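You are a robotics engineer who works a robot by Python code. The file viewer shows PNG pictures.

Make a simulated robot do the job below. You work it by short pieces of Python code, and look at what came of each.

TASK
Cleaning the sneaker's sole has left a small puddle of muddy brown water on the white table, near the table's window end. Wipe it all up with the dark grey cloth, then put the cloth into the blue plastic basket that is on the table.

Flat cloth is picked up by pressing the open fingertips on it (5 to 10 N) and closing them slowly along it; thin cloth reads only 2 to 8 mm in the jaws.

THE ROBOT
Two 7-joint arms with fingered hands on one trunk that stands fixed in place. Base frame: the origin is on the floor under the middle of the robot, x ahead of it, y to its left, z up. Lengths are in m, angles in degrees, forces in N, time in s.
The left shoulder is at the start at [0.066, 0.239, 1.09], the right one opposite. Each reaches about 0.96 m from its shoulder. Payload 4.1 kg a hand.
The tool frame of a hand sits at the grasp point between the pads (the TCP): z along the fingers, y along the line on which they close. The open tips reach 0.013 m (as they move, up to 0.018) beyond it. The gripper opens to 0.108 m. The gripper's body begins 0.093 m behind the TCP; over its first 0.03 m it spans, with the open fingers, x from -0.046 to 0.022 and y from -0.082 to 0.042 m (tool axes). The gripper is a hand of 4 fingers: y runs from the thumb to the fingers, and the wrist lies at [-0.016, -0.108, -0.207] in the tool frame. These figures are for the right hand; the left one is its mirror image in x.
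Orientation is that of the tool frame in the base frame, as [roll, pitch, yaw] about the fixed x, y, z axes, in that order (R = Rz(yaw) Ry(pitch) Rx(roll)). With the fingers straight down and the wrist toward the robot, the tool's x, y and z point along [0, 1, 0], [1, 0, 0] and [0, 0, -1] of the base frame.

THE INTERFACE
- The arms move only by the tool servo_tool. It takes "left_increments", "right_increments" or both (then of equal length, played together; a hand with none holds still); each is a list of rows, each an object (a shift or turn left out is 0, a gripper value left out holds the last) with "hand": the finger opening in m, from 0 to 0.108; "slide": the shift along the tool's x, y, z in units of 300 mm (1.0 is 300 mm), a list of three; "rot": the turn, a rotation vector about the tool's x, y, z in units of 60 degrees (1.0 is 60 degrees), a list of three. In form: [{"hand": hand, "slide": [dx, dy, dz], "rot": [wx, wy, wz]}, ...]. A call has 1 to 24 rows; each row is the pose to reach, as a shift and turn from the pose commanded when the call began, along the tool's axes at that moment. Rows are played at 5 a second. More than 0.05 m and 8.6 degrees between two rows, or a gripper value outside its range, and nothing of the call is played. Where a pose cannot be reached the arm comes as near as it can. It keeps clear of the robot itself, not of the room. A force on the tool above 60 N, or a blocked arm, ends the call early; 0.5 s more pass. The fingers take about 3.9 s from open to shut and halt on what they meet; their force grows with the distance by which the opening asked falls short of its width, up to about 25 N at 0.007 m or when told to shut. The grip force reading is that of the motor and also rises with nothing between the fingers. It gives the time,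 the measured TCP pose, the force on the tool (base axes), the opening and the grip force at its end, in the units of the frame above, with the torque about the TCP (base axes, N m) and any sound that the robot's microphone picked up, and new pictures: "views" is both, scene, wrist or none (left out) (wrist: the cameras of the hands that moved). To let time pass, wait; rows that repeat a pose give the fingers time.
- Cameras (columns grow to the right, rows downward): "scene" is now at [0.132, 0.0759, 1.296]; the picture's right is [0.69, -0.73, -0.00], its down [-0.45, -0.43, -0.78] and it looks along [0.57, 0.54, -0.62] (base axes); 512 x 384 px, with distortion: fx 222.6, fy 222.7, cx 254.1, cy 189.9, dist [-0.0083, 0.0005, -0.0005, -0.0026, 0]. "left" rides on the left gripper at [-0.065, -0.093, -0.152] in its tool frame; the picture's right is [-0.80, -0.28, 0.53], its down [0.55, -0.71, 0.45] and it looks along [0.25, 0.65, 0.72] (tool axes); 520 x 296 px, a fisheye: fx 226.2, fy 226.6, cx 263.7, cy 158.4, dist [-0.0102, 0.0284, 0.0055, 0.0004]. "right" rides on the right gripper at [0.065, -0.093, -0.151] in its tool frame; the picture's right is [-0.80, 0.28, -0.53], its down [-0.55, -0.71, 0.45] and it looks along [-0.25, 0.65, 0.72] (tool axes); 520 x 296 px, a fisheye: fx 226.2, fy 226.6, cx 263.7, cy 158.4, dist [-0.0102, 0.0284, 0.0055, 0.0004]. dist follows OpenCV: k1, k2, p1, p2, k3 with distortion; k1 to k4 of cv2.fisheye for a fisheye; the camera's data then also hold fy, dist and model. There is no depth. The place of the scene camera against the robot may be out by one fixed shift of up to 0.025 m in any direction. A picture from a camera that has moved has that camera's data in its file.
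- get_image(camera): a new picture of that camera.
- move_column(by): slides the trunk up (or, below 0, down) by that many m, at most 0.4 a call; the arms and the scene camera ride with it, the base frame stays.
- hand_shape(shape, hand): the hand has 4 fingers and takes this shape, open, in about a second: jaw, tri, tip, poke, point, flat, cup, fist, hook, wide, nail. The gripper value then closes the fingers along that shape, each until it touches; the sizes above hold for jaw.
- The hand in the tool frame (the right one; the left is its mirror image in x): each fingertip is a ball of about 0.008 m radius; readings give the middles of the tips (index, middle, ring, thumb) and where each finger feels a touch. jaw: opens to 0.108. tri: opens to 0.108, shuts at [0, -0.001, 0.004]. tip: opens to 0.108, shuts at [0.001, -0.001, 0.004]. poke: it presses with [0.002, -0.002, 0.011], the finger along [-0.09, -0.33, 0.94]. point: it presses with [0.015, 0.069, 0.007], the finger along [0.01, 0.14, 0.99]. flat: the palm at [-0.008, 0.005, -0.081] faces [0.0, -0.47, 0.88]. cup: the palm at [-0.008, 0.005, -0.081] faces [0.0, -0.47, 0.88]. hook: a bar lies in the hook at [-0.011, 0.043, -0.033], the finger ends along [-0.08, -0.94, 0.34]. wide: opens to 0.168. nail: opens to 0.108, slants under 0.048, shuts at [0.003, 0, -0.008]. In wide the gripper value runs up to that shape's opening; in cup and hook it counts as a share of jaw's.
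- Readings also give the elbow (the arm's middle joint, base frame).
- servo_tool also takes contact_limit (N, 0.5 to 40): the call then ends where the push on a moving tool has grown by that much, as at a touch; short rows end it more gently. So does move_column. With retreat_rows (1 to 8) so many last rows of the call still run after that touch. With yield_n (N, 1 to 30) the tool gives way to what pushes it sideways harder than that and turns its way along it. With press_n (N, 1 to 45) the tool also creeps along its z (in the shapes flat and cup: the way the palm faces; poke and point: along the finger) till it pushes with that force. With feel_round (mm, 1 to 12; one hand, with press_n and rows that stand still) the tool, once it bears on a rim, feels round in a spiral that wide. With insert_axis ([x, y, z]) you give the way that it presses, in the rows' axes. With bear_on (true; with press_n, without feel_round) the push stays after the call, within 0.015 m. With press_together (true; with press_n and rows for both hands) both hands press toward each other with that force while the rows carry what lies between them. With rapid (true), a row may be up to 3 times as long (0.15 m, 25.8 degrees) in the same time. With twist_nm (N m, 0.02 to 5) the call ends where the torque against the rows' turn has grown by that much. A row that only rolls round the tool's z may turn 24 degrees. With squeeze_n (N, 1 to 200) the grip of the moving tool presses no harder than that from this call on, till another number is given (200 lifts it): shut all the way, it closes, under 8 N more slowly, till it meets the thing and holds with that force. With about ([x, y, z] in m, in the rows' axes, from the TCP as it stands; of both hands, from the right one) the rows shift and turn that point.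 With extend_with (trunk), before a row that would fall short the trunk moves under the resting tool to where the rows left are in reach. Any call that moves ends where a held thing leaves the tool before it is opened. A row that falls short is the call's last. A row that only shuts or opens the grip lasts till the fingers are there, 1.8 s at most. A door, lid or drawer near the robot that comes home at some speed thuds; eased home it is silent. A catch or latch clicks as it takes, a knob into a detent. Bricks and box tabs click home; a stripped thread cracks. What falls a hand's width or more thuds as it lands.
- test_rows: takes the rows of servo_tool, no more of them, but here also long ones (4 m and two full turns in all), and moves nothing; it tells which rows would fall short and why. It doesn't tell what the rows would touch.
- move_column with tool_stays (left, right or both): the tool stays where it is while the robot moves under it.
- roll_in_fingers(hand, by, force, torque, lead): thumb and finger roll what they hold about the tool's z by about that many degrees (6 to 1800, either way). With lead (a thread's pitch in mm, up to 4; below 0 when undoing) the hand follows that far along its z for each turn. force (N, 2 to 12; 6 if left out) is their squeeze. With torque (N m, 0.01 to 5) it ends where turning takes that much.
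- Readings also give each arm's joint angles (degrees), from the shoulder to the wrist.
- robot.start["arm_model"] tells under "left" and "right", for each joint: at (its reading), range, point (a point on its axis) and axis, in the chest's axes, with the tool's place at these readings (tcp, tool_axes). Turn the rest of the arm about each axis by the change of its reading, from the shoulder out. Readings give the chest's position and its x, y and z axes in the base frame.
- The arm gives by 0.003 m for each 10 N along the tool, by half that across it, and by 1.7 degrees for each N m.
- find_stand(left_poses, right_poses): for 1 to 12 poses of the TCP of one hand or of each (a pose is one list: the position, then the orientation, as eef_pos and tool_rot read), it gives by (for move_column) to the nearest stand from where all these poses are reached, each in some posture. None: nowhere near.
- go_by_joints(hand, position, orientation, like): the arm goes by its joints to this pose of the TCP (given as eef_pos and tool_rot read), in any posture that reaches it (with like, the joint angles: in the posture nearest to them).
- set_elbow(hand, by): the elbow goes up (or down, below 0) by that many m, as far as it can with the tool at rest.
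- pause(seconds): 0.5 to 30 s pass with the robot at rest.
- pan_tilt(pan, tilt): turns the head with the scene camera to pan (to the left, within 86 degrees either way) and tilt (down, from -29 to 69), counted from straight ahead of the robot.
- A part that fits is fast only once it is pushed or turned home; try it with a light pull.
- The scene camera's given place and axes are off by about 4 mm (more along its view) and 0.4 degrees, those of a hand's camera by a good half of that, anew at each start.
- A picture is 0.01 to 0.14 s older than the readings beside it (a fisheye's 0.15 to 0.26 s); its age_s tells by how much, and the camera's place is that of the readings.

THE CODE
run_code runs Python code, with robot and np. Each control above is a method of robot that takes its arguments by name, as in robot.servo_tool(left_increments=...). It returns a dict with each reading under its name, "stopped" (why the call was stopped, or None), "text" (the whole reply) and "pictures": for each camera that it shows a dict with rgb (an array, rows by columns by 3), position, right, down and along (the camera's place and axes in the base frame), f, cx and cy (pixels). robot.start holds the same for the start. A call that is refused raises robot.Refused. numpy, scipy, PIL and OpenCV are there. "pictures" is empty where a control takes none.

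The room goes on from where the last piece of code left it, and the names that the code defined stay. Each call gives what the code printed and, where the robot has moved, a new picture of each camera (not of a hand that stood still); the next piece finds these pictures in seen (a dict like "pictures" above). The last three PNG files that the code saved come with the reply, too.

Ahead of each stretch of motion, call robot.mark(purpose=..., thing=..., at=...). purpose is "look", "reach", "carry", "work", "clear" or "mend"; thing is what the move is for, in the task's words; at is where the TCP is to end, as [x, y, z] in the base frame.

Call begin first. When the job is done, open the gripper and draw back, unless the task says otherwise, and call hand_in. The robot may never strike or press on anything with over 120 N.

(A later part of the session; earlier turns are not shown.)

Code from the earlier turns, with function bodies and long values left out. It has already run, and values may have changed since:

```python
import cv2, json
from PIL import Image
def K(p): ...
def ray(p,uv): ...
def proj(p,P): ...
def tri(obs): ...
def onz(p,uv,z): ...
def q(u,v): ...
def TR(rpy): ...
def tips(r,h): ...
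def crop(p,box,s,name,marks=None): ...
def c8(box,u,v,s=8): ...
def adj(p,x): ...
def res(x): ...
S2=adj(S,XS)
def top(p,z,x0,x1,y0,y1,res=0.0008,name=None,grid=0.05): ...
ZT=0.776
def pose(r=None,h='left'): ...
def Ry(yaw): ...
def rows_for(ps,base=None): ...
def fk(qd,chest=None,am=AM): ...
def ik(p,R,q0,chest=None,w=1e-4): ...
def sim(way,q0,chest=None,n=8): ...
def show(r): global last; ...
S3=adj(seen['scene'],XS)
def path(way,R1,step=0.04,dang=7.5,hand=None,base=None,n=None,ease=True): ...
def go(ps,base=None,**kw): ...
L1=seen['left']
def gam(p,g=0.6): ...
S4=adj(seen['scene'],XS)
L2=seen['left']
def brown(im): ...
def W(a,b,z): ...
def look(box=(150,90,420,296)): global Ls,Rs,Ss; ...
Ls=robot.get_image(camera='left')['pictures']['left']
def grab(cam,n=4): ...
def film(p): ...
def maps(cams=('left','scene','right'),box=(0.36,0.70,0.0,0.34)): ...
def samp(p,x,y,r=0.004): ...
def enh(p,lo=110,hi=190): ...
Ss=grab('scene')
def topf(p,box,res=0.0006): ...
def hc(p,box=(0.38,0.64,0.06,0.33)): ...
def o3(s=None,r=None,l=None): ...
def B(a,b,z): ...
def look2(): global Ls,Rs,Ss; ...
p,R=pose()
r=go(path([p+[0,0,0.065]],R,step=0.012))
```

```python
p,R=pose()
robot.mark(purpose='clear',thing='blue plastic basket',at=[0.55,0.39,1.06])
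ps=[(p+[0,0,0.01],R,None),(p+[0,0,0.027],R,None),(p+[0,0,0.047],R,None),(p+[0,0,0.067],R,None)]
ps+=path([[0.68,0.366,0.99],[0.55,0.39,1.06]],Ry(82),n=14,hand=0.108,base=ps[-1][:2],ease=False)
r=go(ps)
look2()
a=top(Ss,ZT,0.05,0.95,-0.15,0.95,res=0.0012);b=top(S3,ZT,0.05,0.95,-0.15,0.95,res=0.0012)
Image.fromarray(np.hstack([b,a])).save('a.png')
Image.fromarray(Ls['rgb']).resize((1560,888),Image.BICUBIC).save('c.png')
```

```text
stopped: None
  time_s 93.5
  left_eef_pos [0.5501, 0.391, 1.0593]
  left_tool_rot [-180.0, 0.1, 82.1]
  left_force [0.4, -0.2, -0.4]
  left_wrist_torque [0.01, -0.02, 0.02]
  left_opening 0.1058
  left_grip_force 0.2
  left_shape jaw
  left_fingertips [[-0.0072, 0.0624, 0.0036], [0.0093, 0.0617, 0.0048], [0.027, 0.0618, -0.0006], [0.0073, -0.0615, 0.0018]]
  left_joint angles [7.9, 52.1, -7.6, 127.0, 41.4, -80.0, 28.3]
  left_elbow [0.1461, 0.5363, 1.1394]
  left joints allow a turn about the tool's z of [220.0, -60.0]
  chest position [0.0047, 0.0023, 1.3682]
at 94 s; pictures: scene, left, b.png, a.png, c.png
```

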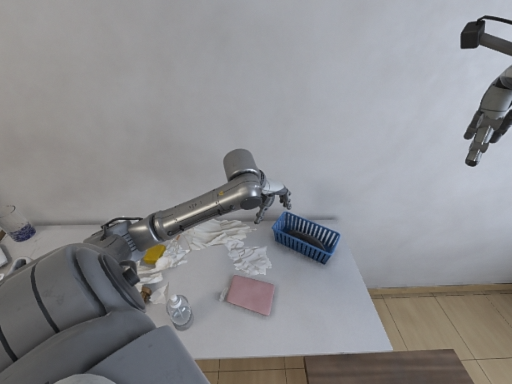

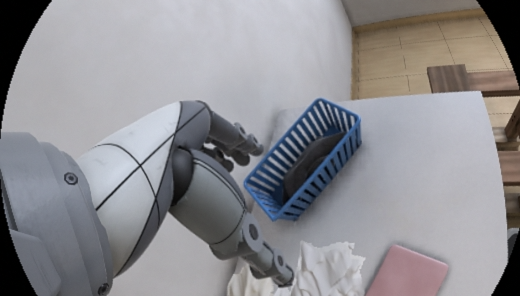

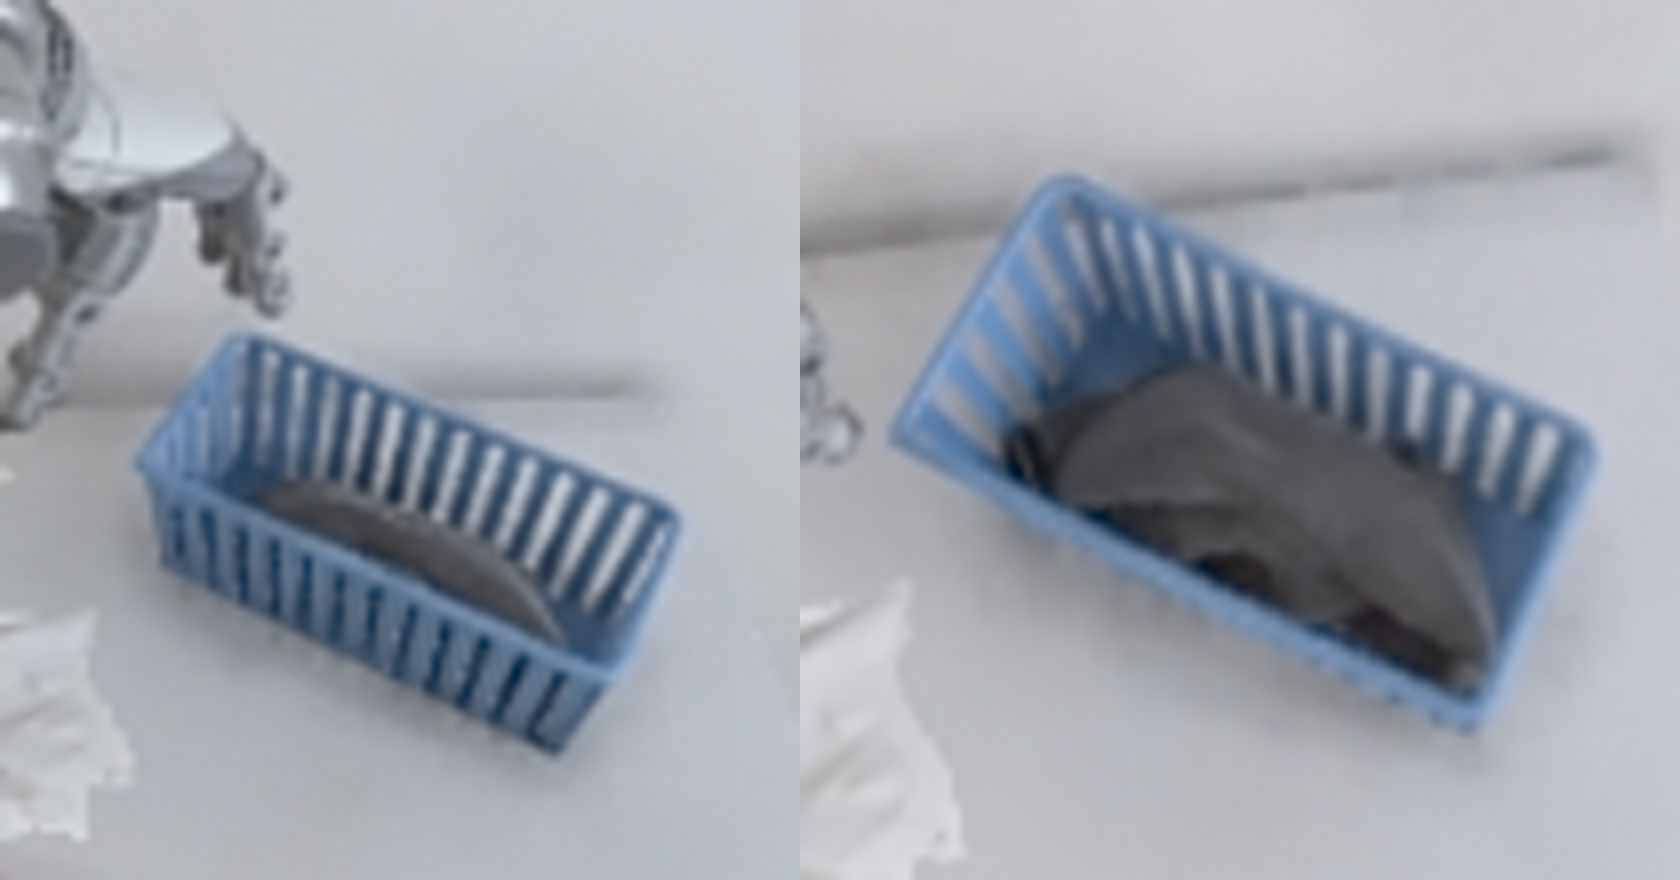

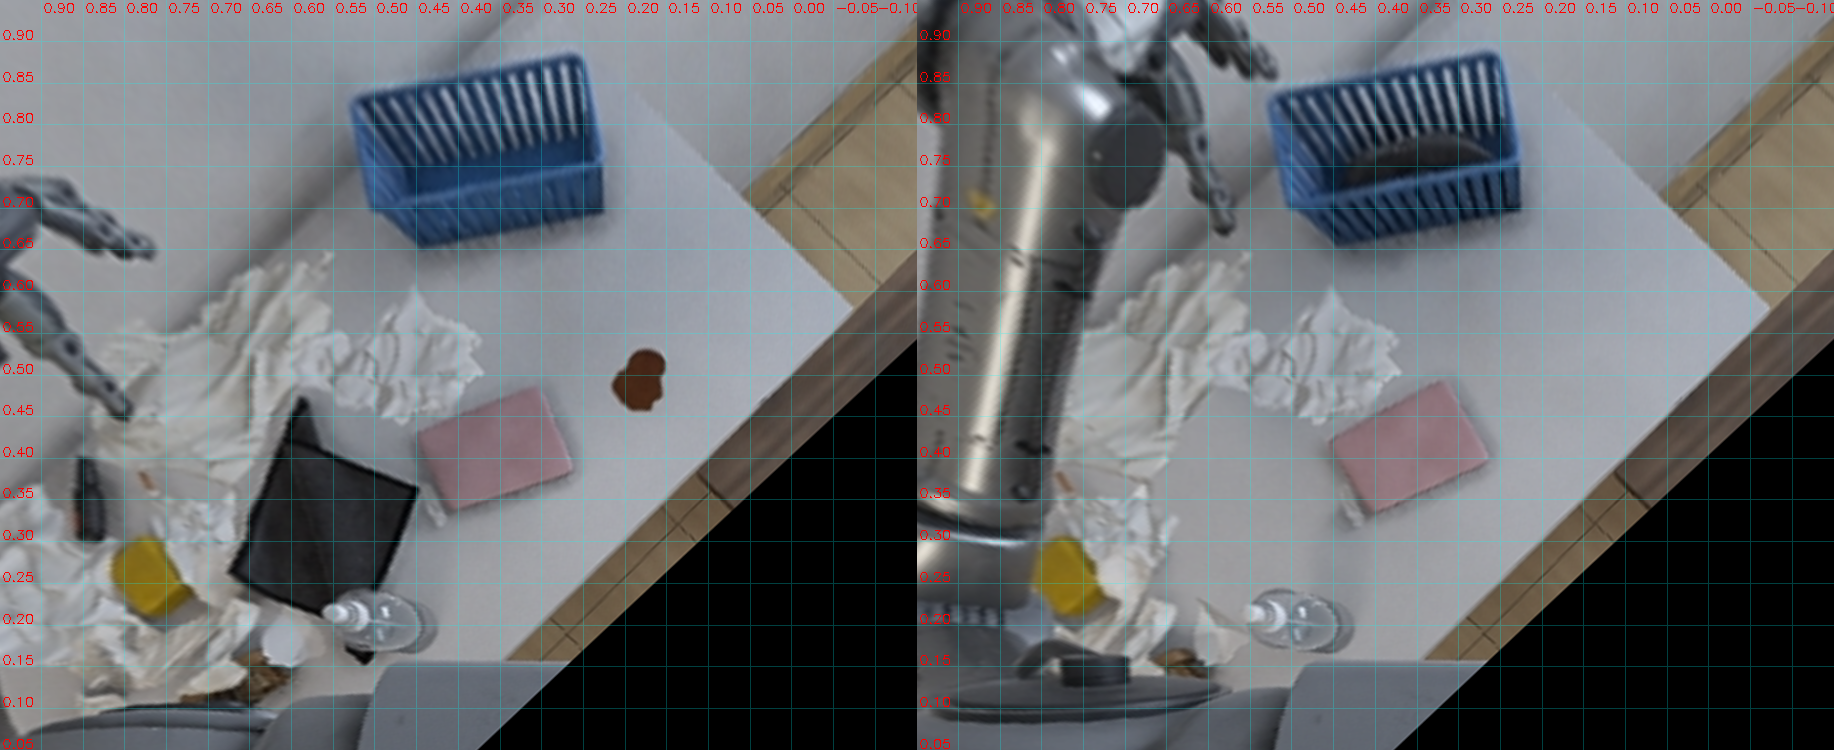

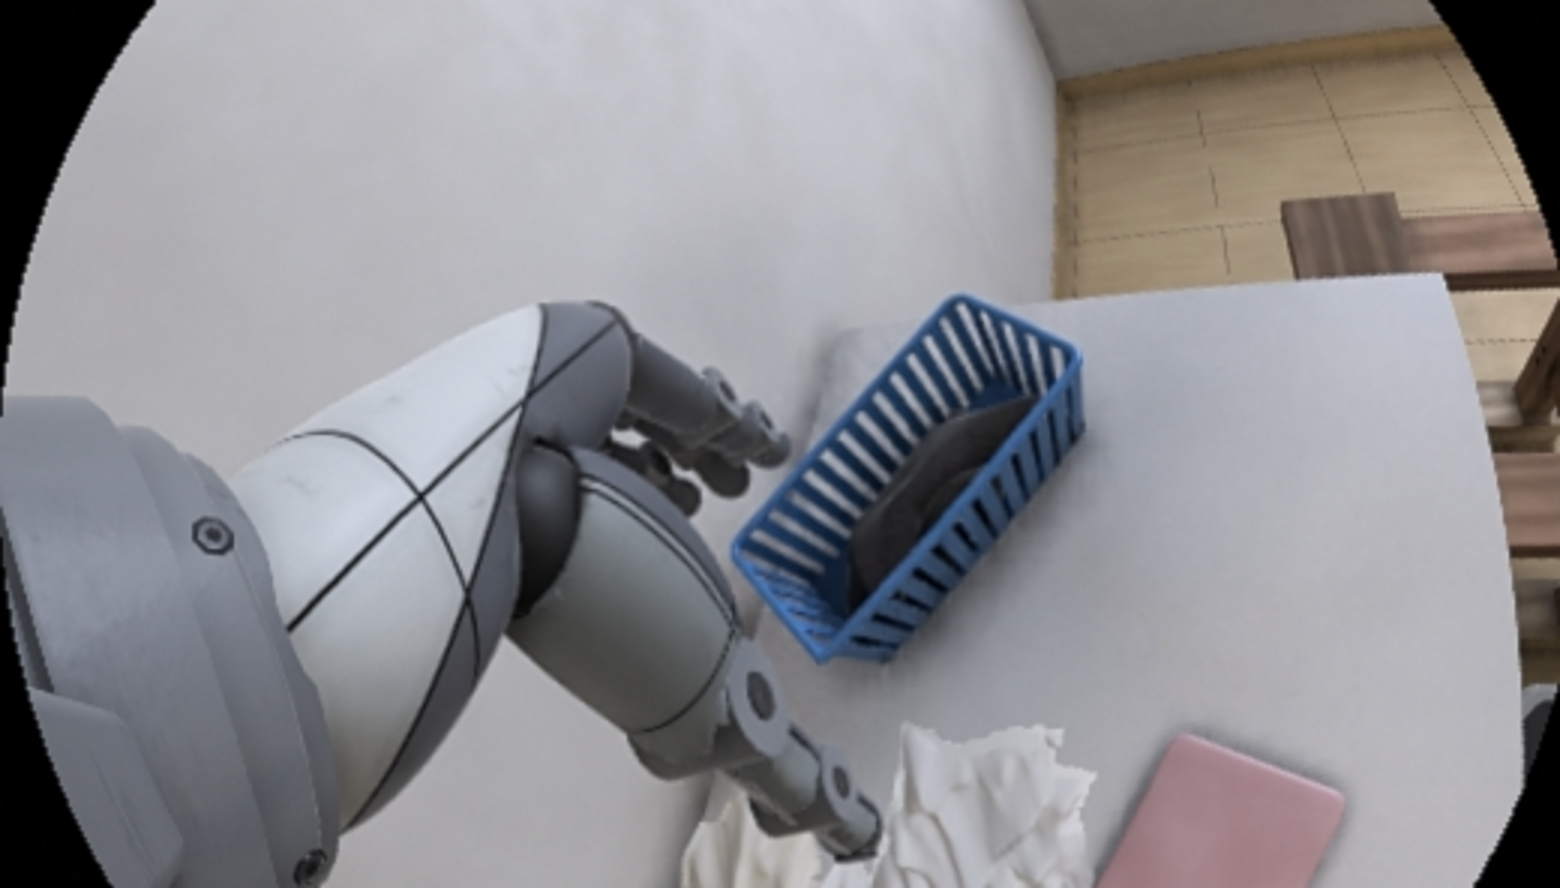

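```python
Ss=grab('scene',6)
def cr(p,box,s): return cv2.resize(p['rgb'][box[1]:box[3],box[0]:box[2]],None,fx=s,fy=s,interpolation=cv2.INTER_CUBIC)
bxs=(120,255,200,335)
Image.fromarray(np.vstack([np.hstack([cr(S2,(85,200,165,280),8),cr(S3,bxs,8)]),np.hstack([cr(S4,bxs,8),cr(Ss,bxs,8)])])).save('a.png')
Image.fromarray(np.hstack([cr(L1,(350,170,510,296),5),cr(L2,(350,170,510,296),5)])).save('b.png')
M9={c:grab(c) for c in('left','right')}
Image.fromarray(np.hstack([hc(Ss),hc(M9['left']),hc(M9['right'])])).save('c.png')
```

```text
at 94 s; pictures: a.png, b.png, c.png
```

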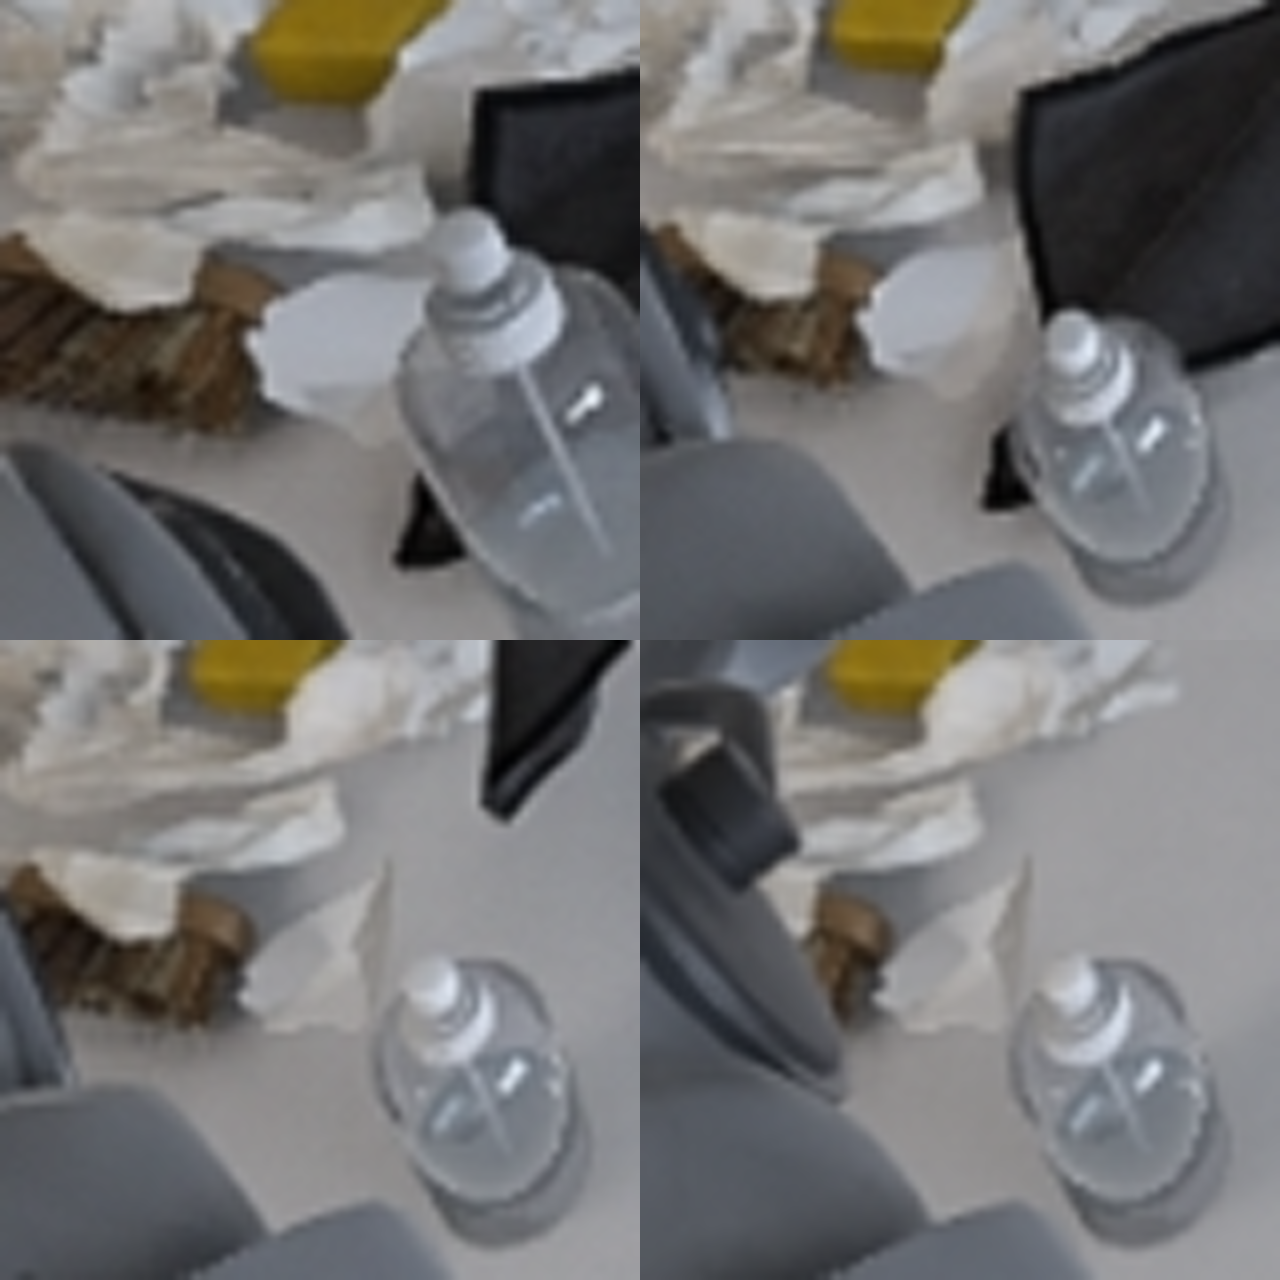

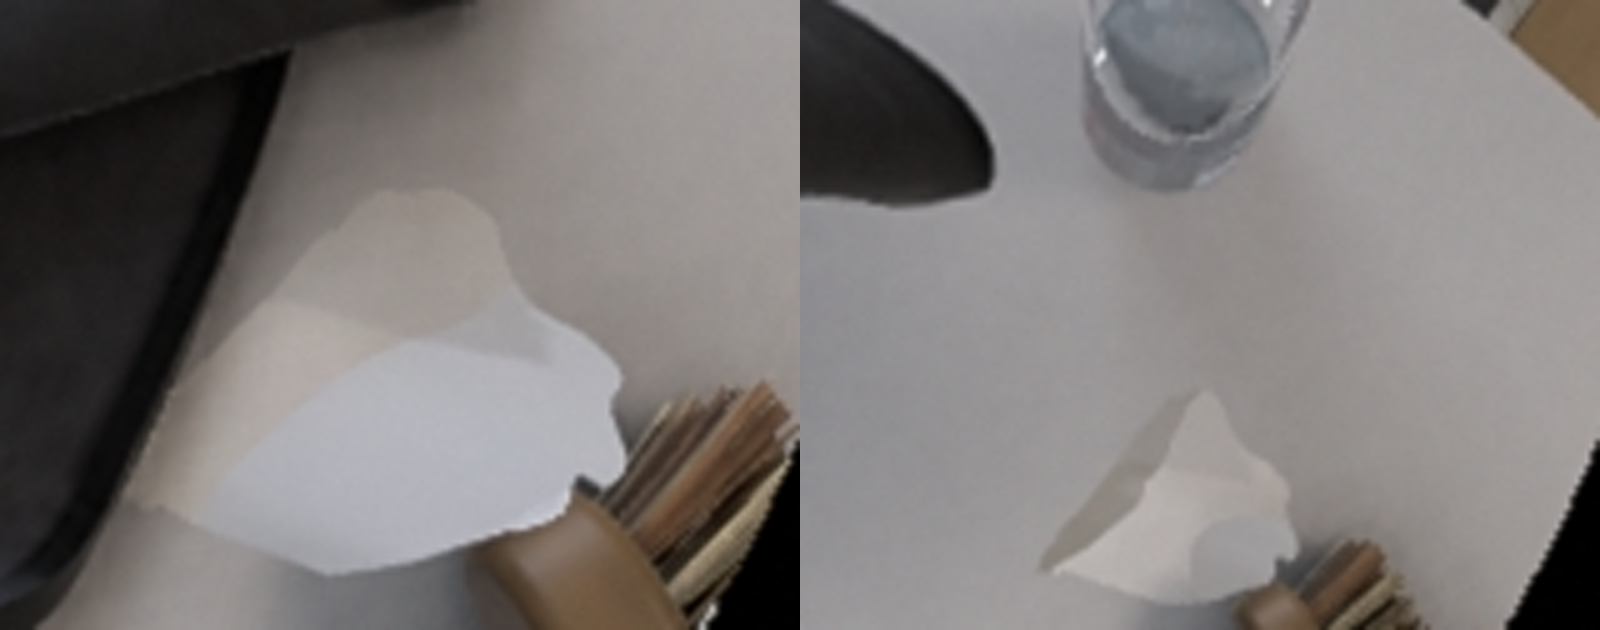

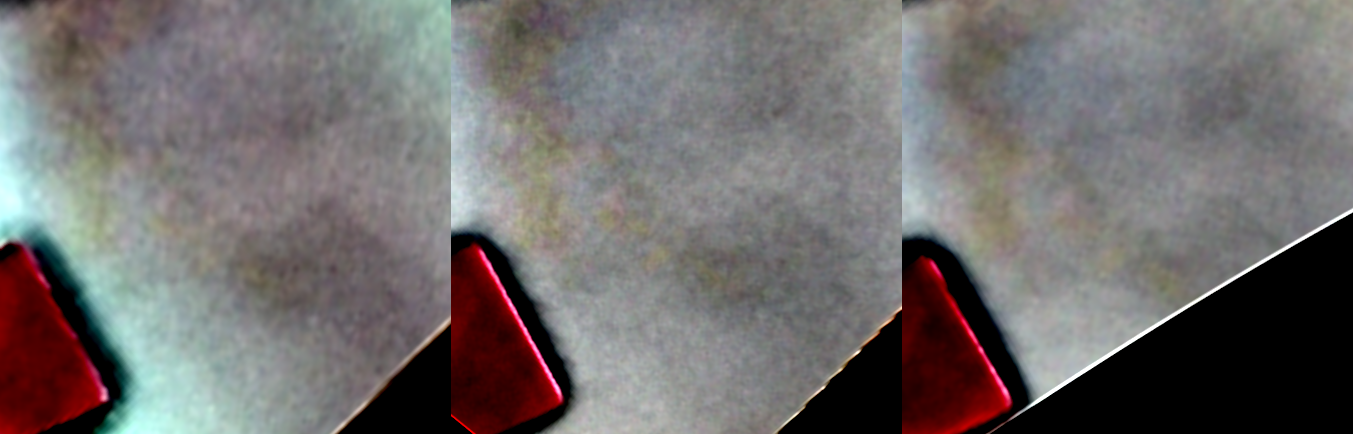

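Request:
hand_in()

```text
Handed in.
```

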